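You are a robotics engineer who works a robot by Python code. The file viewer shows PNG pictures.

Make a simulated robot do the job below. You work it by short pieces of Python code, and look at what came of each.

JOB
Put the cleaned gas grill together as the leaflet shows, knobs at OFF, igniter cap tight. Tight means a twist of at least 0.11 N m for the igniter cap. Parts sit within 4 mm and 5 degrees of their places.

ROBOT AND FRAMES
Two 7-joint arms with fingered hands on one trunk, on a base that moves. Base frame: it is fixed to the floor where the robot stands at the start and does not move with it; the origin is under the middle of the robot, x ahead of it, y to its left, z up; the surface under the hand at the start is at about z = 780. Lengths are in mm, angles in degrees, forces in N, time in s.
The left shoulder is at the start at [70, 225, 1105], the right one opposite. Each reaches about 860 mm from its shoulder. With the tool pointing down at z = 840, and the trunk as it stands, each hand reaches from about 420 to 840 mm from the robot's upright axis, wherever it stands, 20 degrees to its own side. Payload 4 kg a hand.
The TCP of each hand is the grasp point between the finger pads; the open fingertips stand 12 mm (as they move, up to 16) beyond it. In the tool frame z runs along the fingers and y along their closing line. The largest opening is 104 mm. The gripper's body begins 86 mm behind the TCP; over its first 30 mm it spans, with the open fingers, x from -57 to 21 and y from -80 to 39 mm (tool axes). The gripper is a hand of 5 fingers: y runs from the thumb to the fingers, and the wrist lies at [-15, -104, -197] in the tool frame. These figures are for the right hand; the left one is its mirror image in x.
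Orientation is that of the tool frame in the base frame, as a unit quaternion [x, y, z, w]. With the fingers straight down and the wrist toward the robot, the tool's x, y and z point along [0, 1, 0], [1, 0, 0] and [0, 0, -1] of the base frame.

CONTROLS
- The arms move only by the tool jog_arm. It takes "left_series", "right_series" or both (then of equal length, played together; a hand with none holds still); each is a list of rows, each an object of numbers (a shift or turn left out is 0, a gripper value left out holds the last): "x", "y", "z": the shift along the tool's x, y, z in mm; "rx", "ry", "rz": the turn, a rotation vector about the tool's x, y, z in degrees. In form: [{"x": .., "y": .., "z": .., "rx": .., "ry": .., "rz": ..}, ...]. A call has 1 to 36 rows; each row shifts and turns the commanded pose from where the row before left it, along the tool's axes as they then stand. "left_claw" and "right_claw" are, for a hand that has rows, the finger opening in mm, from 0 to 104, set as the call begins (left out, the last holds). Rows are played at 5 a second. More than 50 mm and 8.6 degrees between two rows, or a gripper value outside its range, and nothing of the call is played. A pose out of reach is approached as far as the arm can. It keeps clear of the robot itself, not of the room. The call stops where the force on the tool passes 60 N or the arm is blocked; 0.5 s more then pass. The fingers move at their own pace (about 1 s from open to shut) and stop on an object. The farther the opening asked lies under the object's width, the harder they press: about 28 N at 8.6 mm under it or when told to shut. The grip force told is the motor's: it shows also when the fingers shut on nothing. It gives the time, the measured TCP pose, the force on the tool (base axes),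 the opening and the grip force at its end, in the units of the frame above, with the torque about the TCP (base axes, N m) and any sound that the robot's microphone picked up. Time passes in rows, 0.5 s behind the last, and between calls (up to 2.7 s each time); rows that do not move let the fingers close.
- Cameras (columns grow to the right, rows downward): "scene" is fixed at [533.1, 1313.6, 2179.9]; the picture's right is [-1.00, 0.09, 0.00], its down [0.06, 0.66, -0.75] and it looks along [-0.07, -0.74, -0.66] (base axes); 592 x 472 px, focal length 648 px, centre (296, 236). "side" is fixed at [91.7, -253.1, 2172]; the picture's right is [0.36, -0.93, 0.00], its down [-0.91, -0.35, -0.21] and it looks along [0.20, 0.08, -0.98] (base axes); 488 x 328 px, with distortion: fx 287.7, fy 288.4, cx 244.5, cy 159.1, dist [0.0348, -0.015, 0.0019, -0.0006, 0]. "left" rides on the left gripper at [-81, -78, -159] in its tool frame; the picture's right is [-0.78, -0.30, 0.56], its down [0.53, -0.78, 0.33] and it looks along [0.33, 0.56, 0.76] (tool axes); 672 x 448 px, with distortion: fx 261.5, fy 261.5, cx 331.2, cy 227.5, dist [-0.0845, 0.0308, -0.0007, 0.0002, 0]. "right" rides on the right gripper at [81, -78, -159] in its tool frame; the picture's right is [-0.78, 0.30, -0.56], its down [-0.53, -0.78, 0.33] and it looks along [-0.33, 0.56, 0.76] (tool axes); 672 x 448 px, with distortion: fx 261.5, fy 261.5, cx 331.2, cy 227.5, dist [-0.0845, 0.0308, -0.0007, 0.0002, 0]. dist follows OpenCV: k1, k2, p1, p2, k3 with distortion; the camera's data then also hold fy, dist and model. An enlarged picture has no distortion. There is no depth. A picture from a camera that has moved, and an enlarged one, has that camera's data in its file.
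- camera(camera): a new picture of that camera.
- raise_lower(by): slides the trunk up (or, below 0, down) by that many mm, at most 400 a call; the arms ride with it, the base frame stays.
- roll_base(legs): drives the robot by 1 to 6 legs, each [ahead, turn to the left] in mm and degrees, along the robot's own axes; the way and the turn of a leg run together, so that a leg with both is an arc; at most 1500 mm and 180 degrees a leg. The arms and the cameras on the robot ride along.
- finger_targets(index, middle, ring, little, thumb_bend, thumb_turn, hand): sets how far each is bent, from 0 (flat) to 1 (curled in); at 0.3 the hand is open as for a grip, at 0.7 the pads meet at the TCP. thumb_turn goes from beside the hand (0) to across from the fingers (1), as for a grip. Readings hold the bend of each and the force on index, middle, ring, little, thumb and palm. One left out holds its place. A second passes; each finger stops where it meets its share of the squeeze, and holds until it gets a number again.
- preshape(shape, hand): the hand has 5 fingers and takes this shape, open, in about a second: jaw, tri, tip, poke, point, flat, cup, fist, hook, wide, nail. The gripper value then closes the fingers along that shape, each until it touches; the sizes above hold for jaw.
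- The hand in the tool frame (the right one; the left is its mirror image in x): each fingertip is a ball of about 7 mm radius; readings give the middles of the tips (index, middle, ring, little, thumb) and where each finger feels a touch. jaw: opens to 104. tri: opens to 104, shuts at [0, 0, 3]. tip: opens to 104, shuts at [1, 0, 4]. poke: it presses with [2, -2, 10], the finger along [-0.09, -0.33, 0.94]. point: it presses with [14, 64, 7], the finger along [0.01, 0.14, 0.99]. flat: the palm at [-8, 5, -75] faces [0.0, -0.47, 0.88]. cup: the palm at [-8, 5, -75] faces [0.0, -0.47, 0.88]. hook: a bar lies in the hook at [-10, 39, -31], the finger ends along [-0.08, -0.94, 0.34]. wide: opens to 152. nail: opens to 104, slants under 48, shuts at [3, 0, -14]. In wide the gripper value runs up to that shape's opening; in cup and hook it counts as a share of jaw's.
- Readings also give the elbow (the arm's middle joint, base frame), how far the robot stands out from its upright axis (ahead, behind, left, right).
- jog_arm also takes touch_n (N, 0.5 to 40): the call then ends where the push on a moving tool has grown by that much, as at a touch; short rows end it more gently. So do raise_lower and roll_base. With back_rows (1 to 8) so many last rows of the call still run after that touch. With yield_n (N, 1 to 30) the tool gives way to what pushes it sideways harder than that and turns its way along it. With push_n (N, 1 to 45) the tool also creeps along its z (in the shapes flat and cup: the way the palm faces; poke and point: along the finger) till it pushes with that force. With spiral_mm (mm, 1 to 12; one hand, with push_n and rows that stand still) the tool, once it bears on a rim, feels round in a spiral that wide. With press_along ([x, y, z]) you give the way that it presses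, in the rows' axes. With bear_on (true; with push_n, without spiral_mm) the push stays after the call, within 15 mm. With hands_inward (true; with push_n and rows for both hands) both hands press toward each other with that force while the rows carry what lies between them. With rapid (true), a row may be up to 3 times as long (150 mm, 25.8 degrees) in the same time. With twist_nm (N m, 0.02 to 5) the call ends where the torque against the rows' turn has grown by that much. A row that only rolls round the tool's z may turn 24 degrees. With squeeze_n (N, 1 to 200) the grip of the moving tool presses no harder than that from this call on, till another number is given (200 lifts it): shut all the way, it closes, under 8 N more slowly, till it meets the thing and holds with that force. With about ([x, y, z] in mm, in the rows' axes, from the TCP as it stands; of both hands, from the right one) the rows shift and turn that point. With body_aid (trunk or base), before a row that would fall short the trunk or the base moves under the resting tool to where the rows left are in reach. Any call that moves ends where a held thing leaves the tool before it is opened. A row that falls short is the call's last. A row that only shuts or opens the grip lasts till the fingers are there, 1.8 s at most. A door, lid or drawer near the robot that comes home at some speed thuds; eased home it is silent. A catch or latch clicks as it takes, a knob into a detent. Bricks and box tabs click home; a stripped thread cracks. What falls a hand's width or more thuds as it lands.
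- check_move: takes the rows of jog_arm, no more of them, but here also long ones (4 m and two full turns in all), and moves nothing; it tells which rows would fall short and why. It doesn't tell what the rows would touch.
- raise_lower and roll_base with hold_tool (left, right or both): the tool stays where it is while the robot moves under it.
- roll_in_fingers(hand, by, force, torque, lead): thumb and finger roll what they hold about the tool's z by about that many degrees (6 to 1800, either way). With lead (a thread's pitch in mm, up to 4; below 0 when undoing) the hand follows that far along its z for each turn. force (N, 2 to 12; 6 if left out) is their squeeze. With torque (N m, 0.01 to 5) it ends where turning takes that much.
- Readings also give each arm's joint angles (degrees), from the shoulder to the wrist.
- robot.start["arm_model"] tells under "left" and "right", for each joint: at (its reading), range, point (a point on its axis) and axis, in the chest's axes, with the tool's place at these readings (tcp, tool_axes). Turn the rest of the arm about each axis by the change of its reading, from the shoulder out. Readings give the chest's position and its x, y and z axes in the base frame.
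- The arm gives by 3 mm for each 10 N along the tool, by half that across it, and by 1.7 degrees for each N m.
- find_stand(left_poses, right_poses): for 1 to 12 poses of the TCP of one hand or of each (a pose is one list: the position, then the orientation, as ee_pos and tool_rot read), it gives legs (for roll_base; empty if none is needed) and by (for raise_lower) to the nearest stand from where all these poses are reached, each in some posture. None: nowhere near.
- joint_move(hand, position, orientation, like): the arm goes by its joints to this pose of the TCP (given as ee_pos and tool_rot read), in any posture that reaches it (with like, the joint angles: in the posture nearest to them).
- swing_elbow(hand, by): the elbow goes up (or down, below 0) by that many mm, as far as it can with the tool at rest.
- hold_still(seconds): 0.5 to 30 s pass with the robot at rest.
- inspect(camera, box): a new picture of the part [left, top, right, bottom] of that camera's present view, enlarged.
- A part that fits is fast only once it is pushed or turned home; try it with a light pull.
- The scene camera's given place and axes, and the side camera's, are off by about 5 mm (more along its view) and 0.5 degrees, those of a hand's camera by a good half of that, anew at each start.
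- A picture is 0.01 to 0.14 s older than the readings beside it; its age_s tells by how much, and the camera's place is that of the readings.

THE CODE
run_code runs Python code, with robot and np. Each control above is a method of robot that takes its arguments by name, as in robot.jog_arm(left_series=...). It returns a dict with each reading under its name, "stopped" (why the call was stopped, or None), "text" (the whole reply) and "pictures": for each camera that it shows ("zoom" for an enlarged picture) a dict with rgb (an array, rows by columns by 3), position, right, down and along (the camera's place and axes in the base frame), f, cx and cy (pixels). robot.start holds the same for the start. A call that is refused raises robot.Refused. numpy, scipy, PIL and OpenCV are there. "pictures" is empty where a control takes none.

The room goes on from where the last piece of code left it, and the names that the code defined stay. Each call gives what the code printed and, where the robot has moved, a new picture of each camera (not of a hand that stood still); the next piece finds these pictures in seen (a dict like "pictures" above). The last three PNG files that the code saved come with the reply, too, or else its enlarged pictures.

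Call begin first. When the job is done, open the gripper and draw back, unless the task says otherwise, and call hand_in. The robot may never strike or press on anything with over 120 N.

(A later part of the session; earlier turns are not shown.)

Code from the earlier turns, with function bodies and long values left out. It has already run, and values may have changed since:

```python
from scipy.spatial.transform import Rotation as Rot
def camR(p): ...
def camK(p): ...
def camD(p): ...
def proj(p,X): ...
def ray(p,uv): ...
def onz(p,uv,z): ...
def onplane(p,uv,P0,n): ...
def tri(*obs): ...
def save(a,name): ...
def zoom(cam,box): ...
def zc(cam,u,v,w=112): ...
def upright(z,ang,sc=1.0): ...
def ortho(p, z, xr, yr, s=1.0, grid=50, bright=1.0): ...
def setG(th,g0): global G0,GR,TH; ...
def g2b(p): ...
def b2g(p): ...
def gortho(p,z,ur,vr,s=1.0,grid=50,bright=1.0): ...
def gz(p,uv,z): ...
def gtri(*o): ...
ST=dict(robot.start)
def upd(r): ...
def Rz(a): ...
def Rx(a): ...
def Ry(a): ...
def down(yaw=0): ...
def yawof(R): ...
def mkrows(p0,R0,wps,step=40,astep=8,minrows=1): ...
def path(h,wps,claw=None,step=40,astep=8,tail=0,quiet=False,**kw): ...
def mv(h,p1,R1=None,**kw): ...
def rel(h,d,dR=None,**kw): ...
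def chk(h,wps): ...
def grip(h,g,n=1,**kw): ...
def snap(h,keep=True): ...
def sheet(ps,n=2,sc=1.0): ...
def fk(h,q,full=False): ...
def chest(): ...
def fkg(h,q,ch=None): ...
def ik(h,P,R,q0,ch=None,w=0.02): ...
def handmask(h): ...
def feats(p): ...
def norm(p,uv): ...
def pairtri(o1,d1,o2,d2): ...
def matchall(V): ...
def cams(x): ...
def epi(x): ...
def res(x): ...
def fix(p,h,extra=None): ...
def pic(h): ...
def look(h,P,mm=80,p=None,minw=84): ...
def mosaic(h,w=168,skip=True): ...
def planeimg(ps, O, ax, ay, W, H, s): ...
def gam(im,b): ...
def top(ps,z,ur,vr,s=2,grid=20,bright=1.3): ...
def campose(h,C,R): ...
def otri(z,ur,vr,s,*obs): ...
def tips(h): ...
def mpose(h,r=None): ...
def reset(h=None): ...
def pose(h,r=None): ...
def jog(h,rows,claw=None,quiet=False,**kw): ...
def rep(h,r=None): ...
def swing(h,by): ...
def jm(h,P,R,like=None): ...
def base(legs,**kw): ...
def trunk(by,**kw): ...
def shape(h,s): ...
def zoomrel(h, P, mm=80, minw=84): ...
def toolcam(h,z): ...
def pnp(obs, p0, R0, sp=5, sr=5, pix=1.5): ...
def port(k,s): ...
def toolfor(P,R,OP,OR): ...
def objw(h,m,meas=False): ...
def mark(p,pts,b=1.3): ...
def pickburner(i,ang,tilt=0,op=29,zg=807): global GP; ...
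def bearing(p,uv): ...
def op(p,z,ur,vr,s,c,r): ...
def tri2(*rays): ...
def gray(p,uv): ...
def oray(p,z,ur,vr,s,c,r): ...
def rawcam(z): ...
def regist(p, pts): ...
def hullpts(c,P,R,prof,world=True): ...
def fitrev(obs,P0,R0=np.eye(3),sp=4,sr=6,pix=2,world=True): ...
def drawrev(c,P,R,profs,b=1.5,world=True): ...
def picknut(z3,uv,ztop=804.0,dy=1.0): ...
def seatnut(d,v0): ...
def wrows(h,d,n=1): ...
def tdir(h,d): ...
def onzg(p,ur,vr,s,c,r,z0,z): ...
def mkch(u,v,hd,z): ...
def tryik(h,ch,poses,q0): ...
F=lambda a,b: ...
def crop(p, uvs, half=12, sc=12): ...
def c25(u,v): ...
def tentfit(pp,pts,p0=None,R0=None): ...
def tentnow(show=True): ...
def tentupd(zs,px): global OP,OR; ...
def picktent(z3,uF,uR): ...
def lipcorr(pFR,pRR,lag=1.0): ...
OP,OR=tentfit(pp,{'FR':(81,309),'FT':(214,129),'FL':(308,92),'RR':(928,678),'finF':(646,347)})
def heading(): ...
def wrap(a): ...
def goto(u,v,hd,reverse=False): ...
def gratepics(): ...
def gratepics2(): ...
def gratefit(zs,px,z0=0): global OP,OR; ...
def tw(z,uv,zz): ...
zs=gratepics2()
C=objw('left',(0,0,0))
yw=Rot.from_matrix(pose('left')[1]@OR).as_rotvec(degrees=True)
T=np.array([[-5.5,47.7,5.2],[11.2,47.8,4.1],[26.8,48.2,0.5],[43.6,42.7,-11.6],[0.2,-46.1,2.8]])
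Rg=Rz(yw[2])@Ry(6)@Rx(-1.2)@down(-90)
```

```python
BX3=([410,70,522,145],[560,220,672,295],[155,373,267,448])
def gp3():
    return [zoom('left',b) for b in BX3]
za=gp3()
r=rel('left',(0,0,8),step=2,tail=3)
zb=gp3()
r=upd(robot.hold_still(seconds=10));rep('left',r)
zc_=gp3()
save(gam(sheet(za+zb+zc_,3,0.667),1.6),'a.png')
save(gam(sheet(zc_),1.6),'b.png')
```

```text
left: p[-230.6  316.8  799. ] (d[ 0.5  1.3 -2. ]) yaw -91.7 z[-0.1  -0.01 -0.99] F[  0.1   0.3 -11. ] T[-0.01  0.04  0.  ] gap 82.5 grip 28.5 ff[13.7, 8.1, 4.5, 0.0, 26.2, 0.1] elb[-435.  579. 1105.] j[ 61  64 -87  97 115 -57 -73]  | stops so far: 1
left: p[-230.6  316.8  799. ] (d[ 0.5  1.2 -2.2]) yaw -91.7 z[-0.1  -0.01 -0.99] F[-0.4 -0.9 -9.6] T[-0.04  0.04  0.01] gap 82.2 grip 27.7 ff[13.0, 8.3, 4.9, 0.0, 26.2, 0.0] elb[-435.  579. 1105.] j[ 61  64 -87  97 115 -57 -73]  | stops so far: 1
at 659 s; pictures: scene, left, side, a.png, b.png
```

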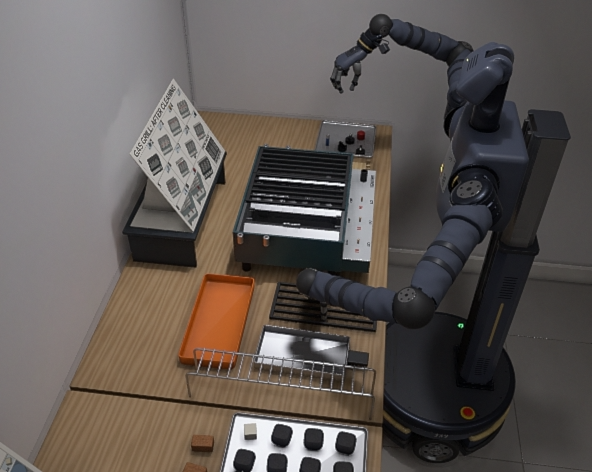

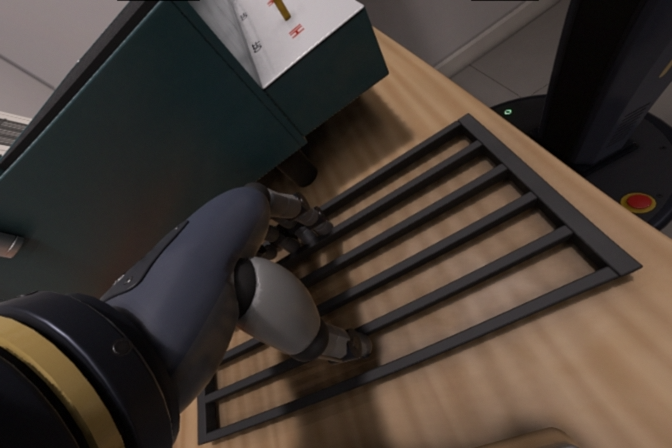

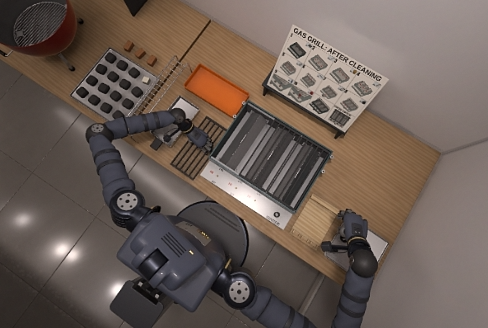

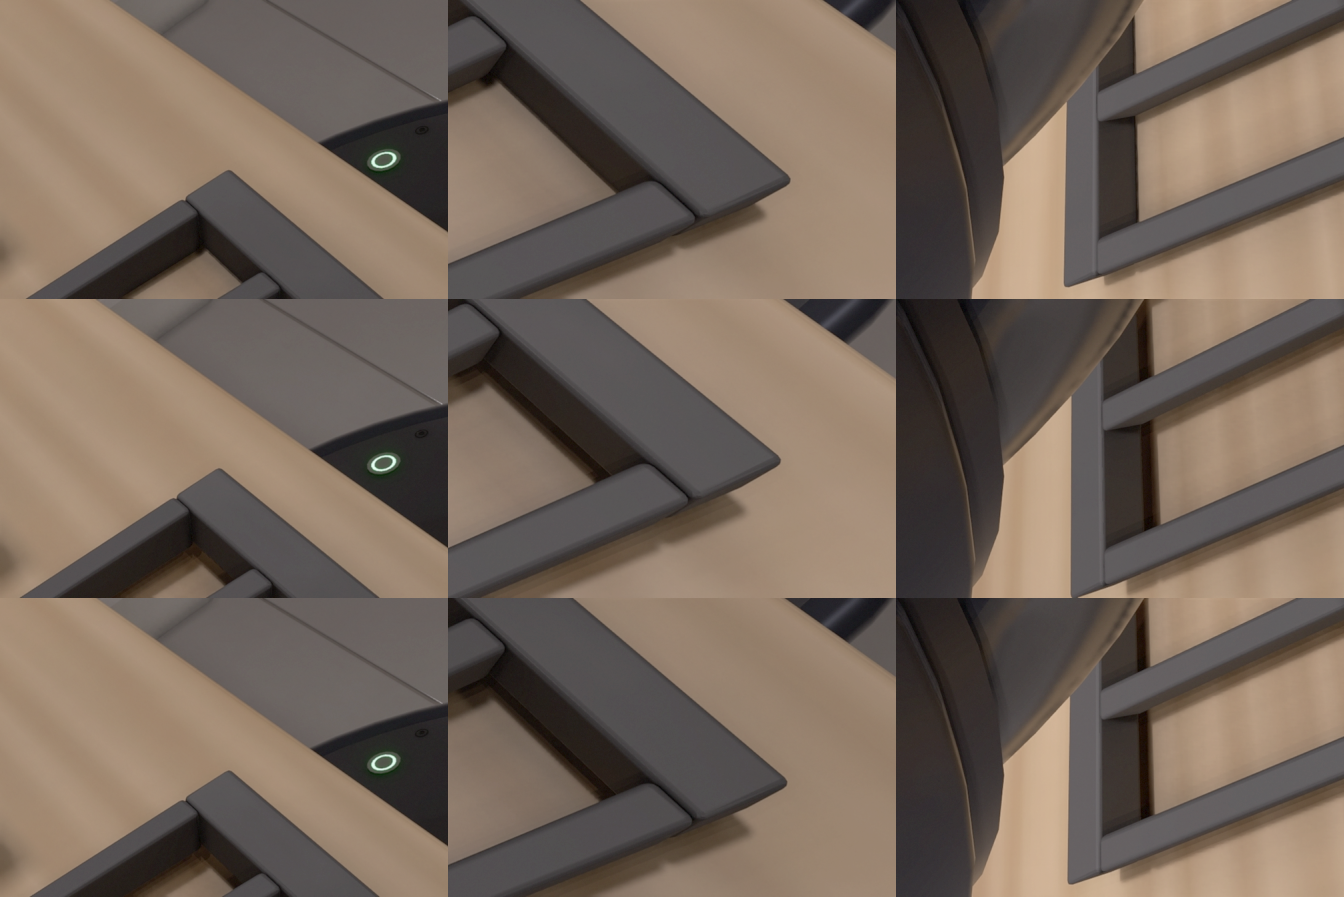

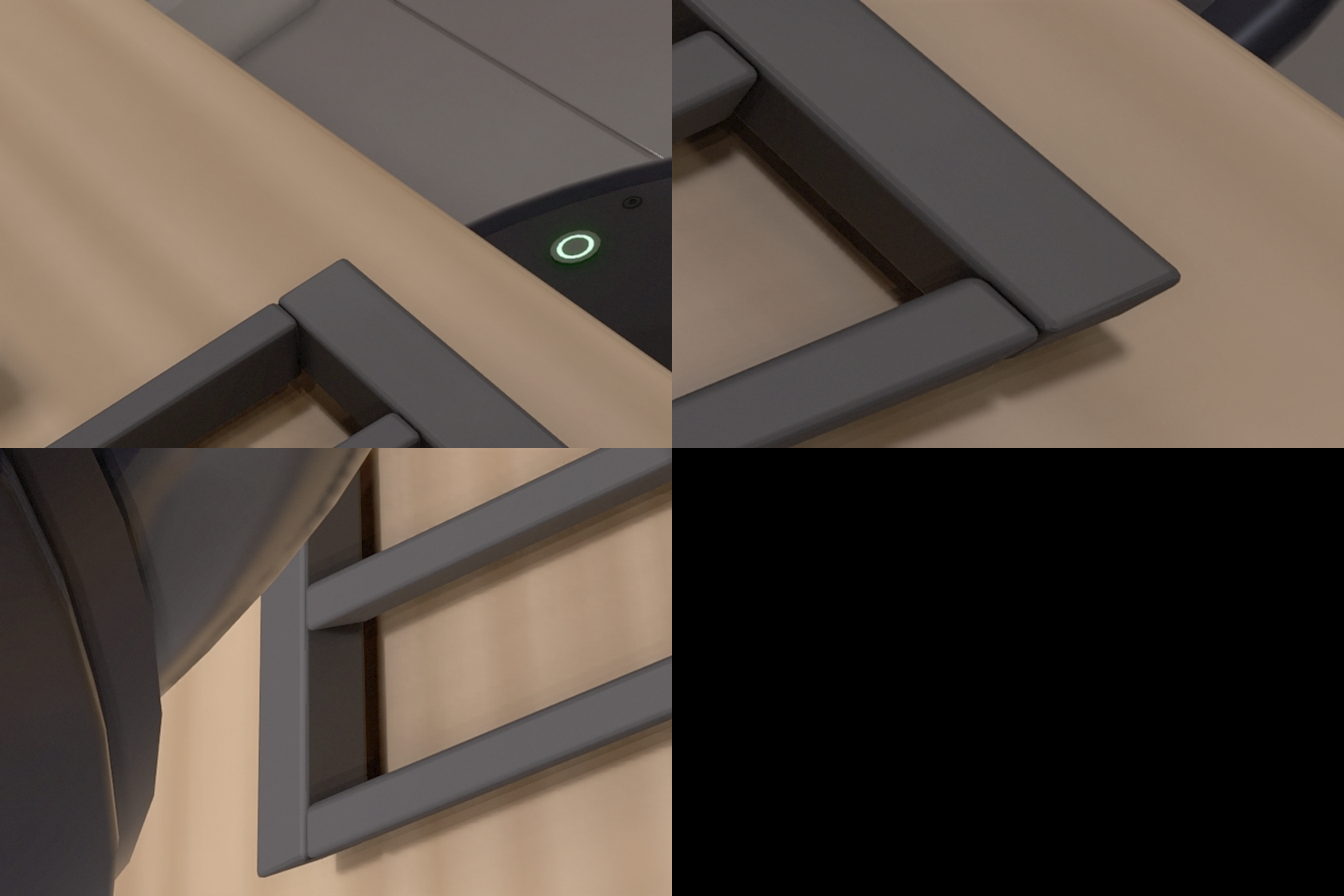

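```python
k=1.5
def px3(row,pts): 
    o=[]
    for i,(u,v) in enumerate(pts):
        j=i//2;o.append(((u-448*j)*k+672*(j%2),(v-299*row)*k+448*(j//2)))
    return o
gratefit(za,px3(0,[(229,170),(186,199),(790,180),(696,216),(1065,287),(1098,276)]))
gratefit(zb,px3(1,[(220,468),(178,497),(780,461),(690,498),(1072,598),(1105,586)]))
gratefit(zc_,[(344,258),(279,302),(1181,277),(1040,331),(260,877),(308,860)])
print(objw('left',(0,0,0)), Rot.from_matrix(pose('left')[1]@OR).as_rotvec(degrees=True))
```

```text
pnp shift [-0.47  0.03 -0.12  0.97  6.09 -0.19] rms px 1.95 sd [0.34 0.14 0.25 0.3  0.22 0.06]
[ 3.53  0.03 -0.12]
pnp shift [-0.84 -0.11  0.47  0.69  6.25 -1.03] rms px 1.57 sd [0.35 0.14 0.25 0.29 0.22 0.06]
[ 3.16 -0.11  0.47]
pnp shift [-0.14 -0.14  0.54  0.85  5.97 -0.13] rms px 1.96 sd [0.34 0.14 0.25 0.3  0.22 0.06]
[ 3.86 -0.14  0.54]
[-226.84  316.78  798.01] [-0.22  0.   -1.66]
at 659 s; pictures: none, as the robot has not moved
```

```python
p,R=pose('left')
P2,R2=toolfor((-104.8,141.5,985),np.eye(3),OP,OR)
chk('left',[((p[0],p[1]+4,900),R),((p[0],p[1]+4,985),R),(P2,R2),(P2-[0,0,35],R2)])
```

```text
every row is in reach
left fingertips at the last pose, as now bent (base frame): [[396.0, -164.0, 949.0], [412.0, -168.0, 948.0], [428.0, -171.0, 950.0], [445.0, -173.0, 961.0], [422.0, -73.0, 948.0]]
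at 659 s; pictures: scene, side
```

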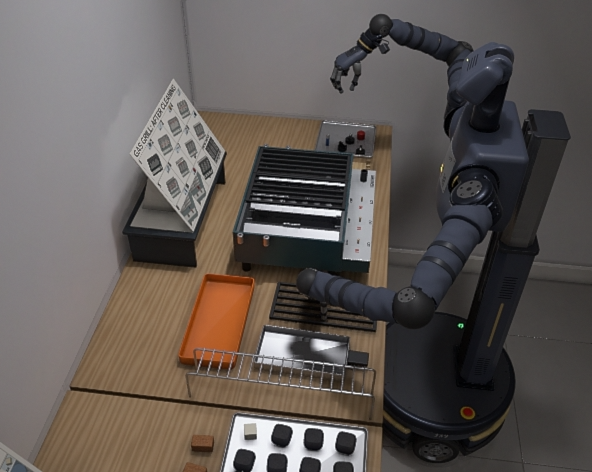

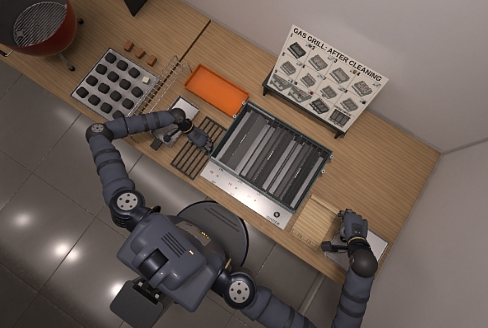

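```python
def smv(h,P1,R1=None,n=12,tail=0,**kw):
    p,R=pose(h);R1=R if R1 is None else R1;rv=Rot.from_matrix(R1@R.T).as_rotvec()
    s=(1-np.cos(np.pi*np.arange(1,n+1)/n))/2
    return path(h,[(p+(np.array(P1,float)-p)*a,Rot.from_rotvec(rv*a).as_matrix()@R) for a in s],step=49,astep=8.5,tail=tail,**kw)
r=smv('left',(p[0],p[1]+5,985),n=16)
if not r['stopped']:
    r=smv('left',P2,R2,n=16,tail=2)
    zs=gp3();save(gam(sheet(zs),1.6),'a.png')
```

```text
left: p[-229.8  322.1  984.9] (d[ 1.2  0.5 -0.1]) yaw -91.7 z[-0.1  -0.02 -0.99] F[ -1.4  -0.1 -10.3] T[0.01 0.02 0.03] gap 81.9 grip 27.9 ff[13.2, 8.2, 4.8, 0.0, 26.1, 0.0] elb[-452.  594. 1157.] j[ 78  70 -76 107 122 -76 -57]  | stops so far: 1
left: p[-108.9  141.9  986.9] (d[-0.3  0.5  1. ]) yaw -90.1 z[-0.1  -0.02 -0.99] F[ 0.5  0.9 -9.7] T[0.01 0.06 0.  ] gap 81.8 grip 27.7 ff[13.7, 7.9, 4.7, 0.0, 26.4, 0.0] elb[-299.  464. 1152.] j[ 83  35 -80  82 114 -71 -45]  | stops so far: 1
at 667 s; pictures: scene, left, side, a.png
```

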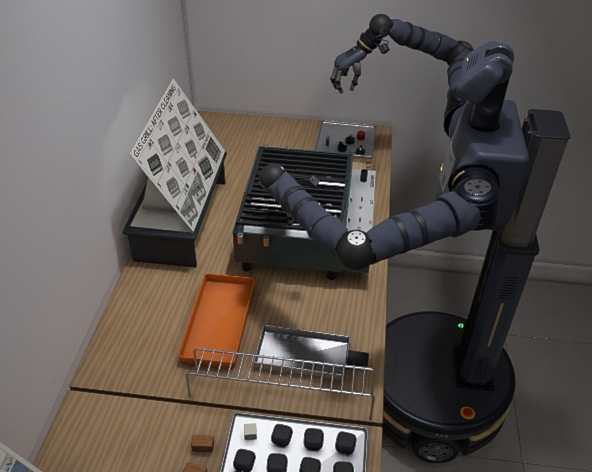

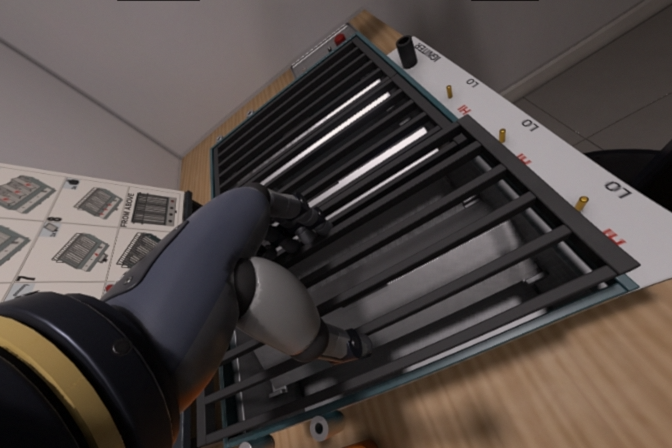

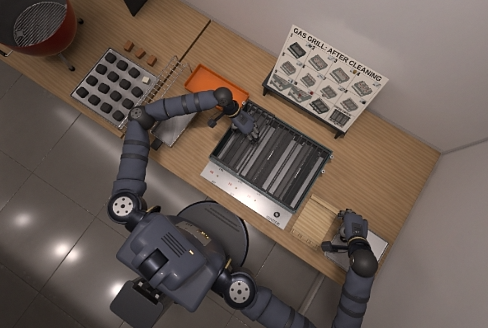

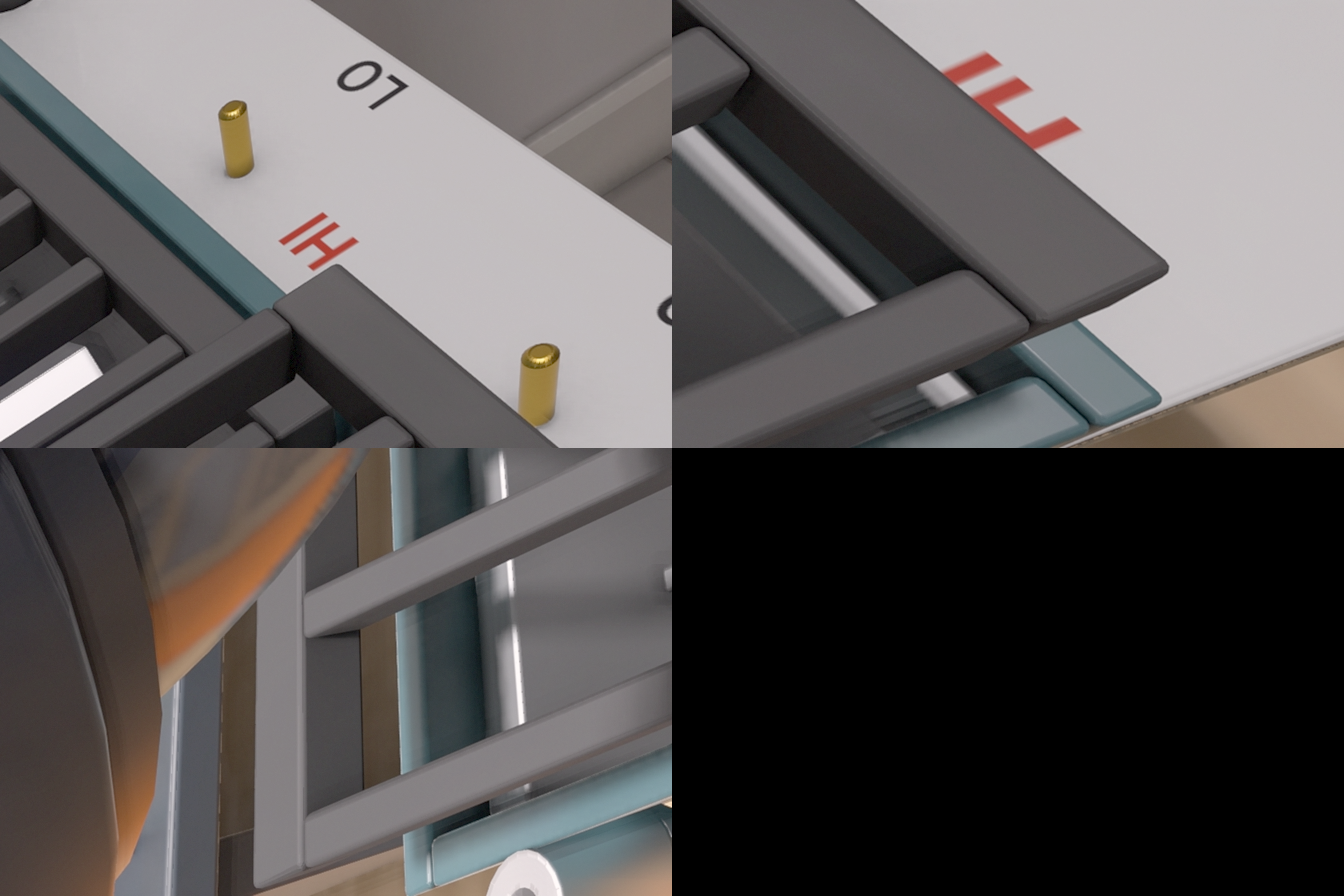

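```python
gratefit(zs,[(335,264),(272,306),(1169,267),(1031,325),(256,887),(305,869)])
print(objw('left',(0,0,0)), Rot.from_matrix(pose('left')[1]@OR).as_rotvec(degrees=True))
p,R=pose('left')
print('g2 FL junction',tw(zs[0],(276,438),951.5),'g2 FL corner',tw(zs[0],(331,405),951.5))
print('rim FL outer',tw(zs[1],(1160-672,400),953),'junction outer',tw(zs[1],(1091-672,423),953),'inner',tw(zs[1],(1036-672,376),953))
print('rim RL junction inner',tw(zs[2],(436,838-448),953),'outer',tw(zs[2],(432,884-448),953))
```

```text
pnp shift [ 0.19 -0.2   0.65  1.08  6.15 -0.47] rms px 1.65 sd [0.35 0.14 0.25 0.3  0.22 0.06]
[ 4.19 -0.2   0.65]
[-104.76  142.04  985.81] [ 0.11 -0.11  0.27]
g2 FL junction [-246.5   66.9  951.5] g2 FL corner [-255.5   67.   951.5]
rim FL outer [-262.7  217.9  953. ] junction outer [-257.3  217.6  953. ] inner [-257.   212.6  953. ]
rim RL junction inner [ 47.5 213.  953. ] outer [ 48.8 218.3 953. ]
at 667 s; pictures: none, as the robot has not moved
```

```python
P,R=toolfor((-104.6,141.0,967),Rz(0.2),OP,OR)
r=smv('left',P,R,n=6,tail=1)
print(objw('left',(0,0,0)))
r=rel('left',(0,0,-18),step=1.5,touch_n=5)
print(objw('left',(0,0,0)))
zs=gp3();save(gam(sheet(zs),1.6),'a.png')
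```

```text
left: p[-108.8  141.2  968.1] (d[-0.3  0.6  0.1]) yaw -90.2 z[-0.11 -0.02 -0.99] F[  0.7  -0.  -10.1] T[-0.01  0.03 -0.03] gap 81.8 grip 27.7 ff[13.8, 8.1, 4.7, 0.1, 26.5, 0.0] elb[-299.  464. 1146.] j[ 81  34 -80  82 113 -70 -46]  | stops so far: 1
[-104.74  141.32  967.04]
left: p[-109.   142.2  952.9] (d[0. 0. 0.]) yaw -90.1 z[-0.1  -0.02 -0.99] F[-0.7 -0.  -7.6] T[-0.    0.06 -0.04] gap 81.9 grip 27.9 ff[13.7, 7.9, 4.6, 0.0, 26.4, 0.0] elb[-300.  463. 1137.] j[ 79  34 -80  82 112 -69 -47] | STOP: stopped in row 12 (left hand): the force on the tool changed by as much as was asked; the commanded pose now lies on the row's line, as far along as the tool got | stops so far: 1 ; stopped in row 12 (left hand): the force on the tool changed by as much as was asked; the commanded pose now lies on the row's line, as far along as the tool got
[-104.91  142.36  951.81]
at 672 s; pictures: scene, left, side, a.png
```

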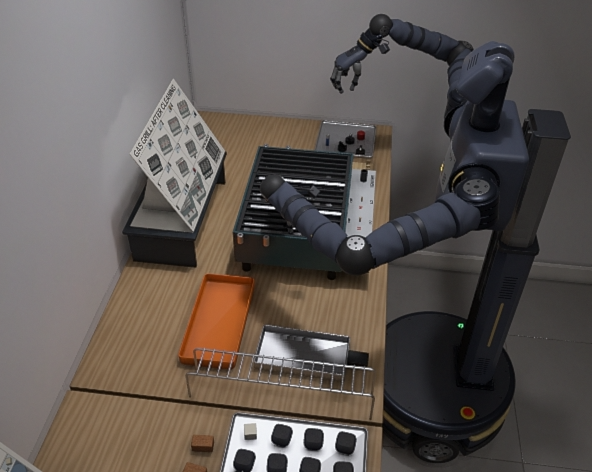

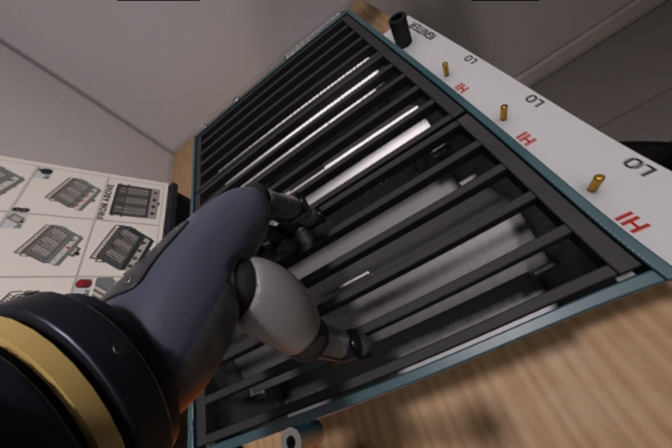

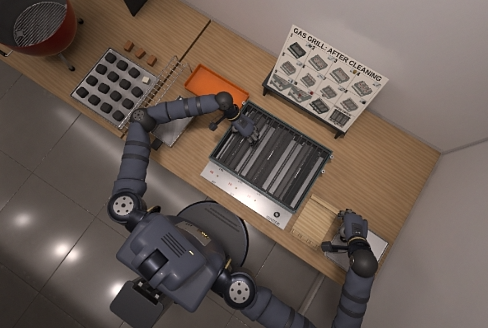

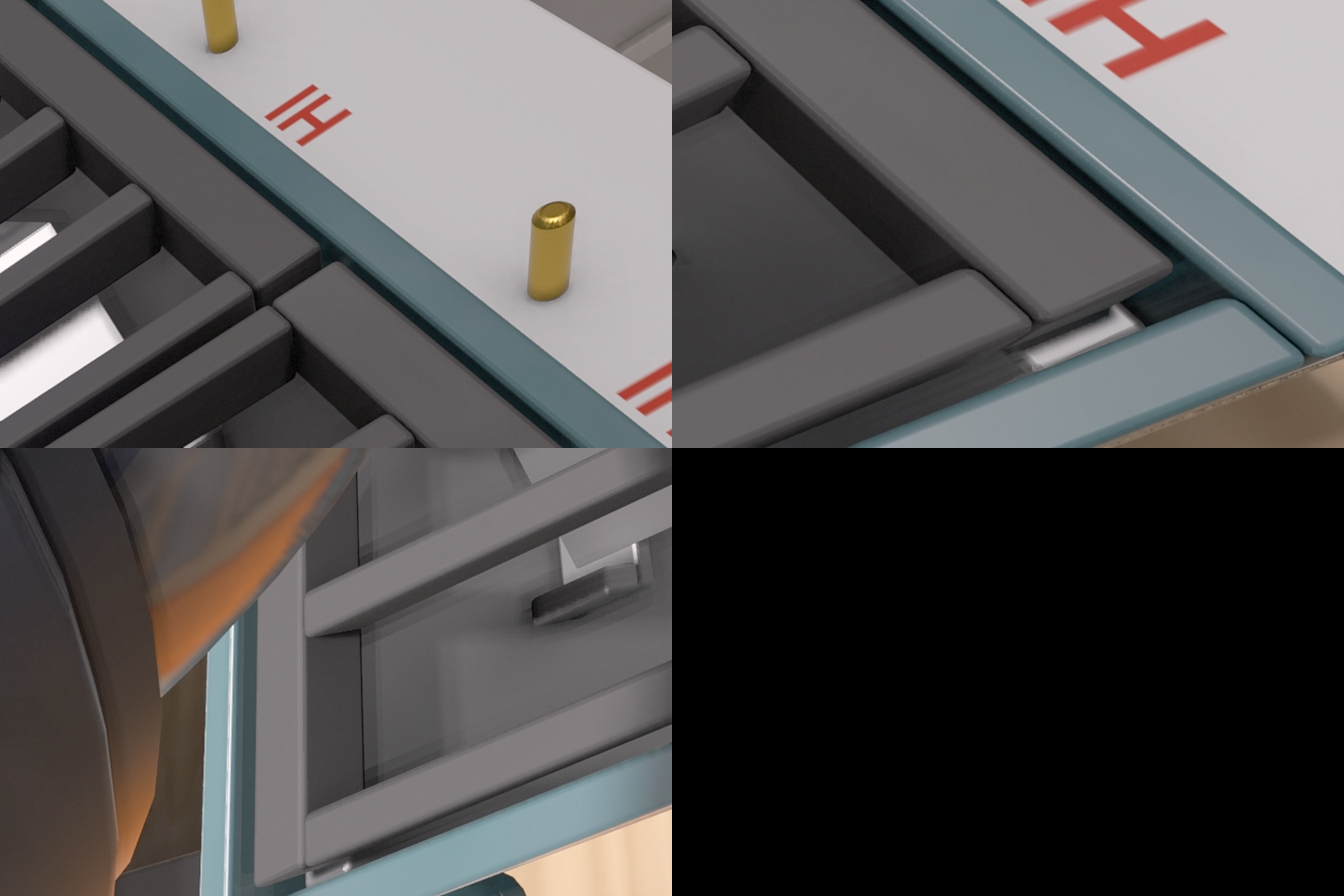

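```python
r=rel('left',(0,0,-2.5),step=1,tail=1)
r=grip('left',92,n=4)
r=rel('left',(0,0,50),step=10)
r=mv('left',(-110,60,1060),down(-90),tail=1)
ML=mosaic('left');MR=mosaic('right')
save(top(ML,951.5,(-280,70),(-250,250),2.6,20,1.6),'a.png')
save(top(MR,951.5,(-280,70),(-250,250),2.6,20,1.6),'b.png')
```

```text
left: p[-109.1  142.1  951.5] (d[-0.1 -0.1  1.1]) yaw -90.1 z[-0.1  -0.02 -0.99] F[-0.2  0.5 -4.2] T[ 0.06  0.03 -0.03] gap 81.9 grip 28.1 ff[13.2, 7.6, 4.5, 0.0, 26.2, 0.0] elb[-300.  462. 1135.] j[ 79  34 -80  82 112 -69 -47]  | stops so far: 1
left: p[-108.9  141.3  951.5] (d[ 0.4 -1.6  0.1]) yaw -90.2 z[-0.1  -0.02 -0.99] F[-0.3  0.1 -0.1] T[-0.05  0.03  0.01] gap 92.3 grip 0.0 ff[0.0, 0.0, 0.0, 0.0, 0.1, 0.1] elb[-298.  460. 1134.] j[ 79  34 -80  82 112 -69 -47]  | stops so far: 1
left: p[-108.8  141.2 1001.1] (d[ 0.2 -0.2 -1.1]) yaw -90.2 z[-0.1  -0.02 -0.99] F[ 0.8 -0.5 -0.6] T[-0.01 -0.03 -0.02] gap 92.3 grip 0.1 ff[0.0, 0.0, 0.1, 0.1, 0.1, 0.1] elb[-296.  460. 1156.] j[ 83  34 -78  82 113 -73 -44]  | stops so far: 1
left: p[-109.9   60.5 1059.5] (d[ 0.3  1.2 -1. ]) yaw -89.9 z[-0.  0. -1.] F[-0.1  0.5  0.6] T[-0.03 -0.02  0.  ] gap 92.3 grip 0.0 ff[0.1, 0.1, 0.1, 0.0, 0.0, 0.0] elb[-272.  412. 1196.] j[ 91  25 -79  83 109 -70 -33]  | stops so far: 1
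at 678 s; pictures: scene, left, side, a.png, b.png
```

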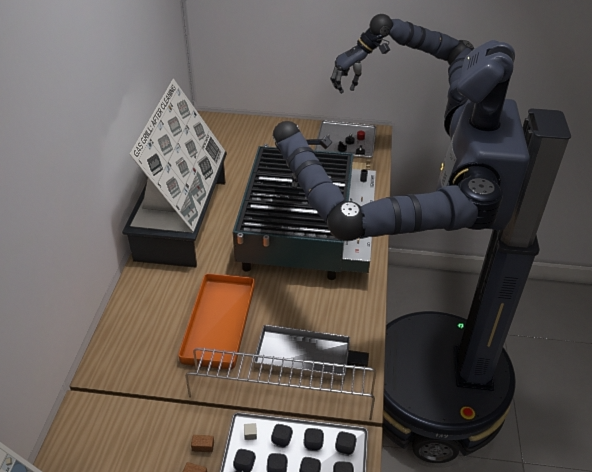

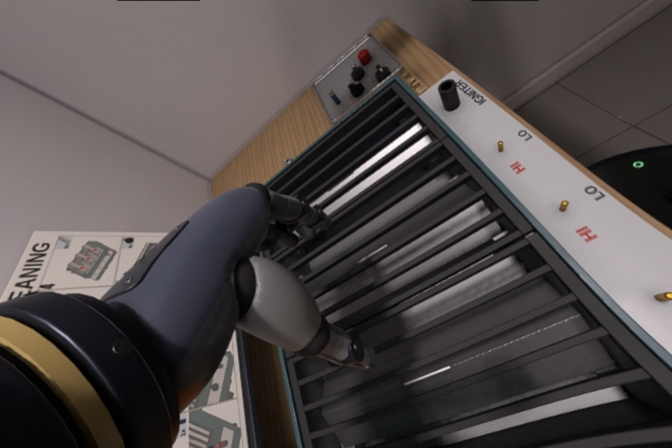

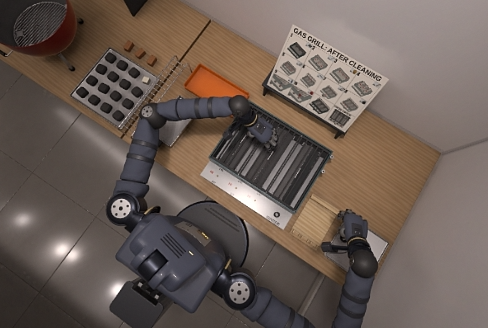

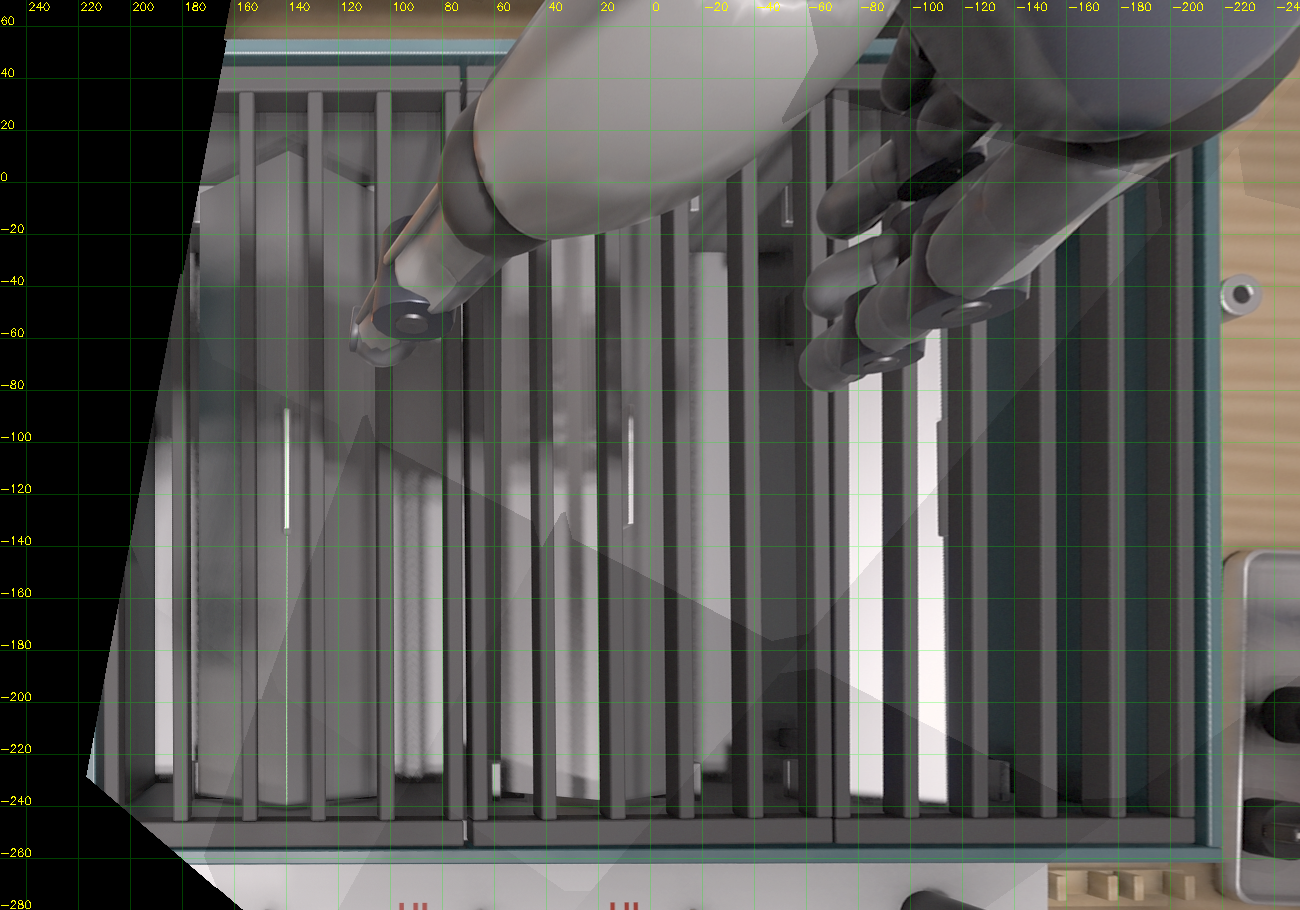

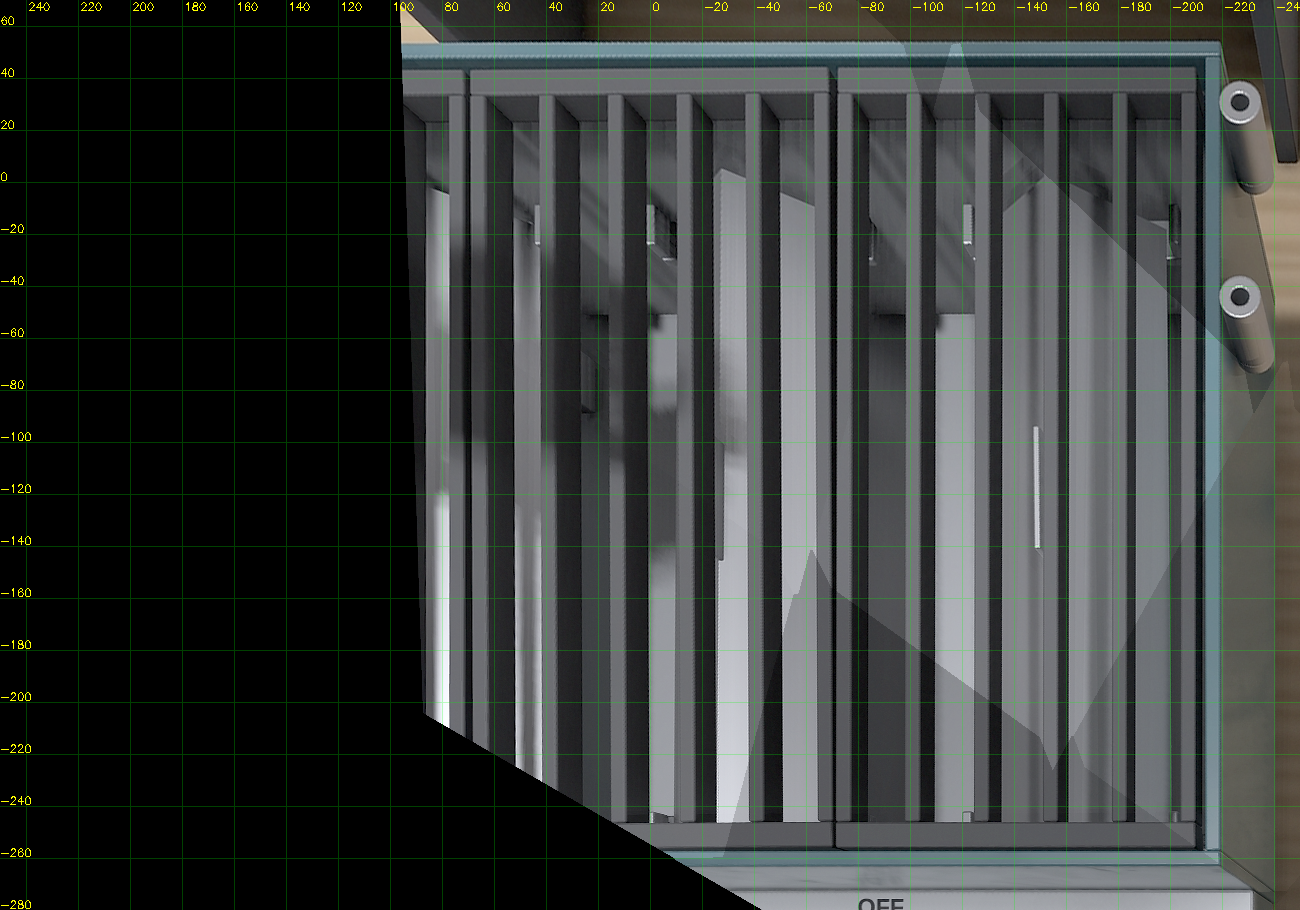

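```python
tryik('left',None,[((-135,625,1000),90),((-135,625,870),90),((-135,450,1100),45),((-6,0,1100),0),((-6,0,1010),0)],ST['left_joint angles'])
chk('left',[((-150,200,1100),down(-45)),((-150,400,1100),down(20)),((-135,600,1000),down(90)),((-135,625,870),down(90))])
# leaflet
O=np.array([323,226,1174.]);ay=np.array([160-323,0,922-1174.]);L=np.linalg.norm(ay);ay/=L
im=planeimg(MR+ML,O,(0,-1,0),ay,452,L,2.9);save(gam(im,1.1),'a.png')
save(gam(zoom('scene',[170,320,400,440])['rgb'],1.2),'b.png')
```

```text
(-135, 625, 1000) 90 [  85.   71.  -82.   89.   52. -103.  102.] err 0.0 elb [-451.  597. 1180.]
(-135, 625, 870) 90 [ 72.  68. -86.  85.  49. -89. 112.] err 0.0 elb [-443.  590. 1144.]
(-135, 450, 1100) 45 [  94.   68.  -75.  113.   61. -105.   81.] err 0.0 elb [-435.  589. 1203.]
(-6, 0, 1100) 0 [103.   3. -90.  67.  68. -80.  67.] err 0.0 elb [-256.  287. 1261.]
(-6, 0, 1010) 0 [ 91.   4. -88.  71.  56. -79.  70.] err 0.0 elb [-248.  293. 1194.]
every row is in reach
left fingertips at the last pose, as now bent (base frame): [[503.0, 406.0, 866.0], [486.0, 411.0, 866.0], [470.0, 415.0, 870.0], [455.0, 418.0, 887.0], [475.0, 304.0, 866.0]]
at 678 s; pictures: scene, side, a.png, b.png
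```

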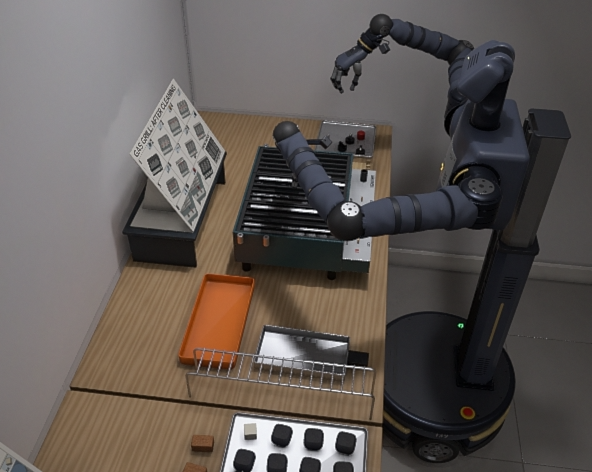

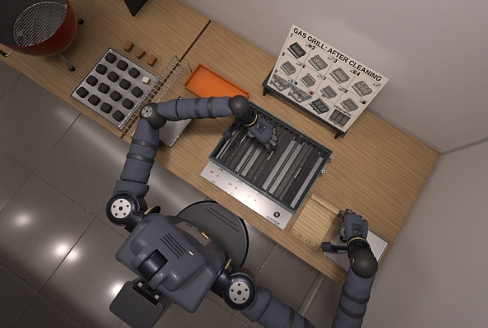

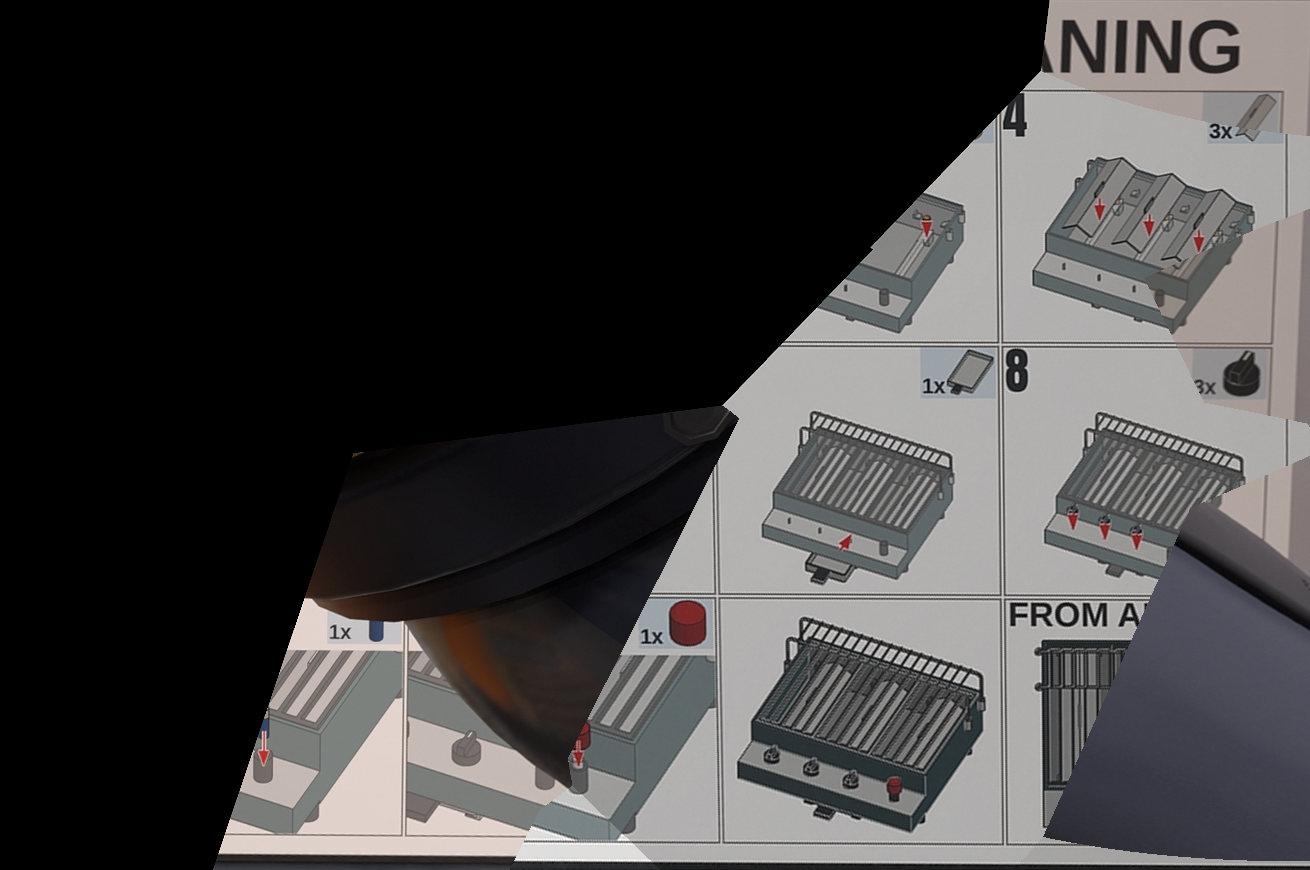

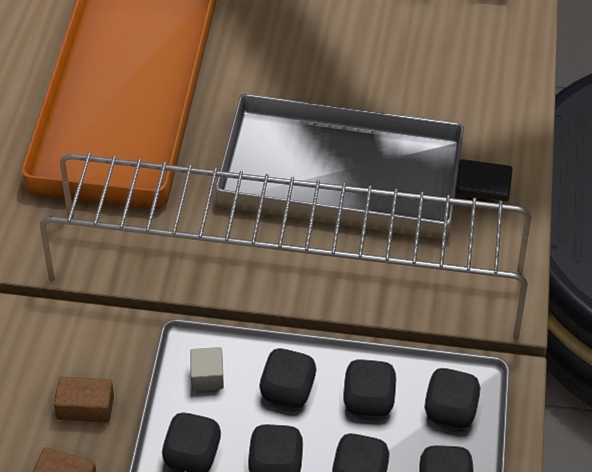

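```python
r=path('left',[((-150,200,1100),down(-45)),((-150,400,1060),down(20)),((-135,480,1000),down(90))],tail=1)
RA=mosaic('left');pa=pic('left')
r=mv('left',(-135,625,930),down(90),tail=1)
RB=mosaic('left');pb=pic('left')
save(np.hstack([top(RA,868,(-400,130),(560,700),2,20,1.2),top(RB,868,(-400,130),(560,700),2,20,1.2)]),'a.png')
save(sheet([pa,pb]),'b.png')
```

```text
left: p[-134.4  479.4  999.4] (d[ 0.2 -0.2 -0.2]) yaw 90.0 z[-0. -0. -1.] F[-0.6  0.3 -0.3] T[ 0.01 -0.01  0.01] gap 92.3 grip 0.1 ff[0.1, 0.0, 0.0, 0.0, 0.1, 0.1] elb[-397.  564. 1199.] j[  95   59  -95  101   63 -113  126]  | stops so far: 1
left: p[-135.4  625.4  929.7] (d[-0.4  0.4 -0.3]) yaw 90.0 z[-0. -0. -1.] F[-0.3  1.  -0.3] T[-0.01 -0.    0.04] gap 92.3 grip 0.1 ff[0.0, 0.0, 0.0, 0.0, 0.0, 0.1] elb[-446.  595. 1181.] j[ 89  70 -99  87  55 -92 110]  | stops so far: 1
at 685 s; pictures: scene, left, side, a.png, b.png
```

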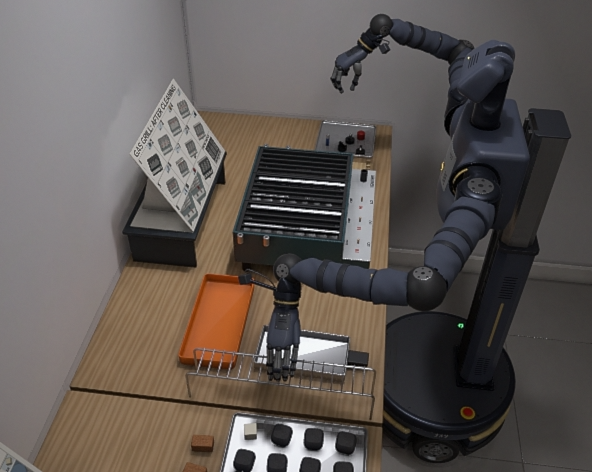

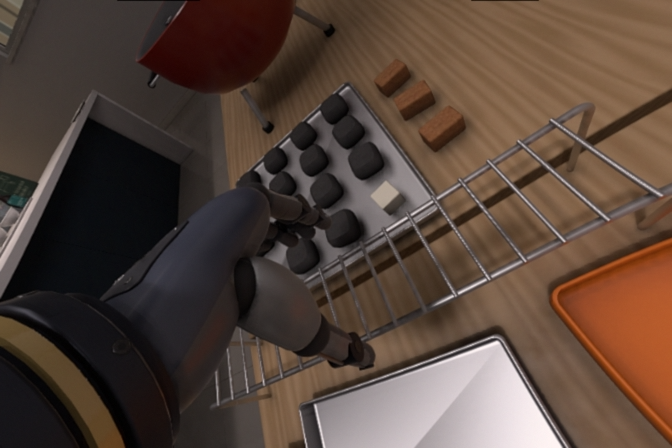

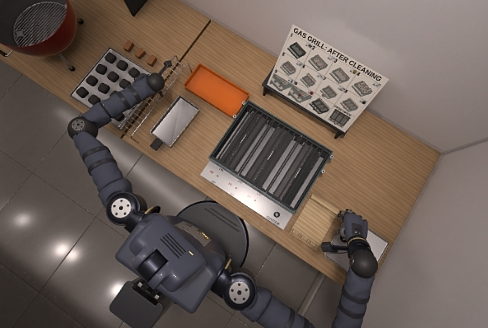

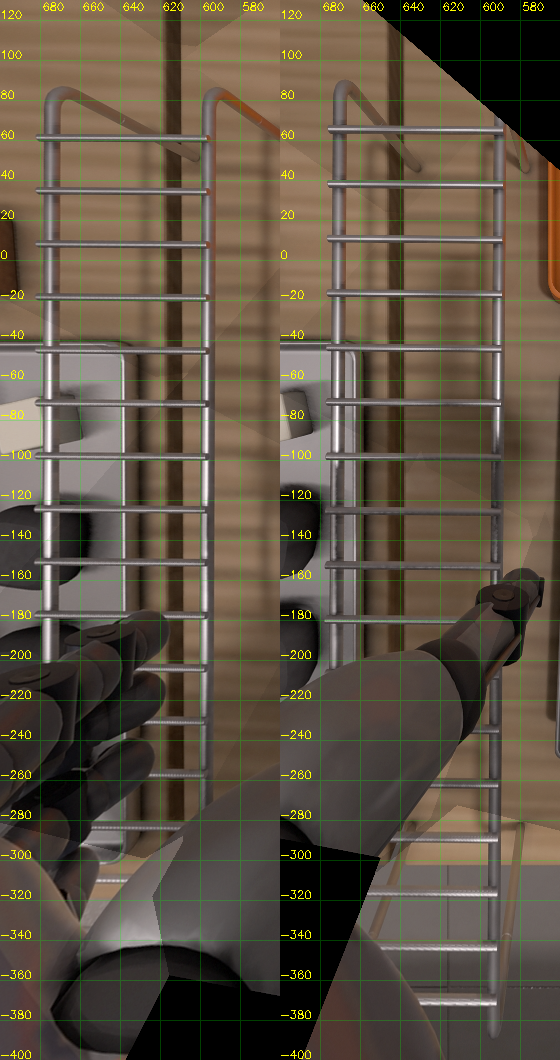

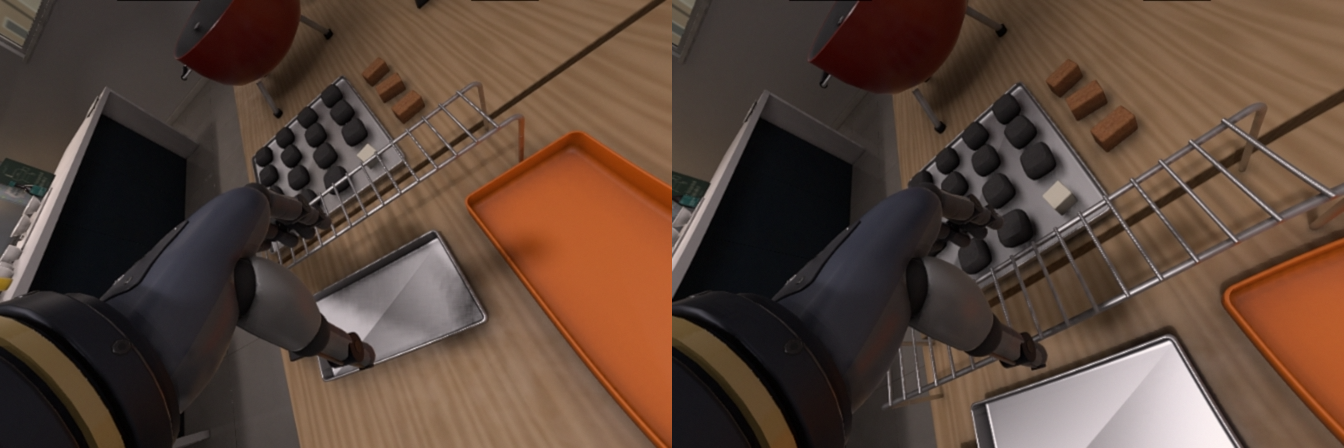

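```python
ur,vr=(-400,130),(560,700)
for nm,a,b in [('c8 far',(36,137),(327-280,129)),('c8 near',(209,139),(503-280,130)),('c4 far',(36,350),(327-280,347)),('c4 near',(209,352),(502-280,349)),('c0 far',(34,561),(325-280,564)),('c0 near',(208,564),(500-280,567))]:
    print(nm,otri(868,ur,vr,2,(RA,a),(RB,b)))
save(np.hstack([top(RA,877,(-200,110),(570,690),4,20,1.2),top(RB,877,(-200,110),(570,690),4,20,1.2)]),'a.png')
c=[look('left',(78,664,830),130,pb),look('left',(78,590,830),130,pb),look('left',(-378,590,830),130,pb)]
save(gam(sheet(c),1.3),'b.png')
```

```text
c8 far (array([ 55.6, 666.4, 884.9]), [0.9, 0.9])
c8 near (array([ 55.3, 585.4, 884.2]), [1.1, 1.1])
c4 far (array([-44.7, 668.5, 882.2]), [0.7, 0.7])
c4 near (array([-45.7, 586.7, 881.4]), [0.7, 0.7])
c0 far (array([-145.8,  669.6,  881.9]), [0.0, 0.0])
c0 near (array([-147.8,  587.8,  880.4]), [0.0, 0.0])
at 685 s; pictures: a.png, b.png
```

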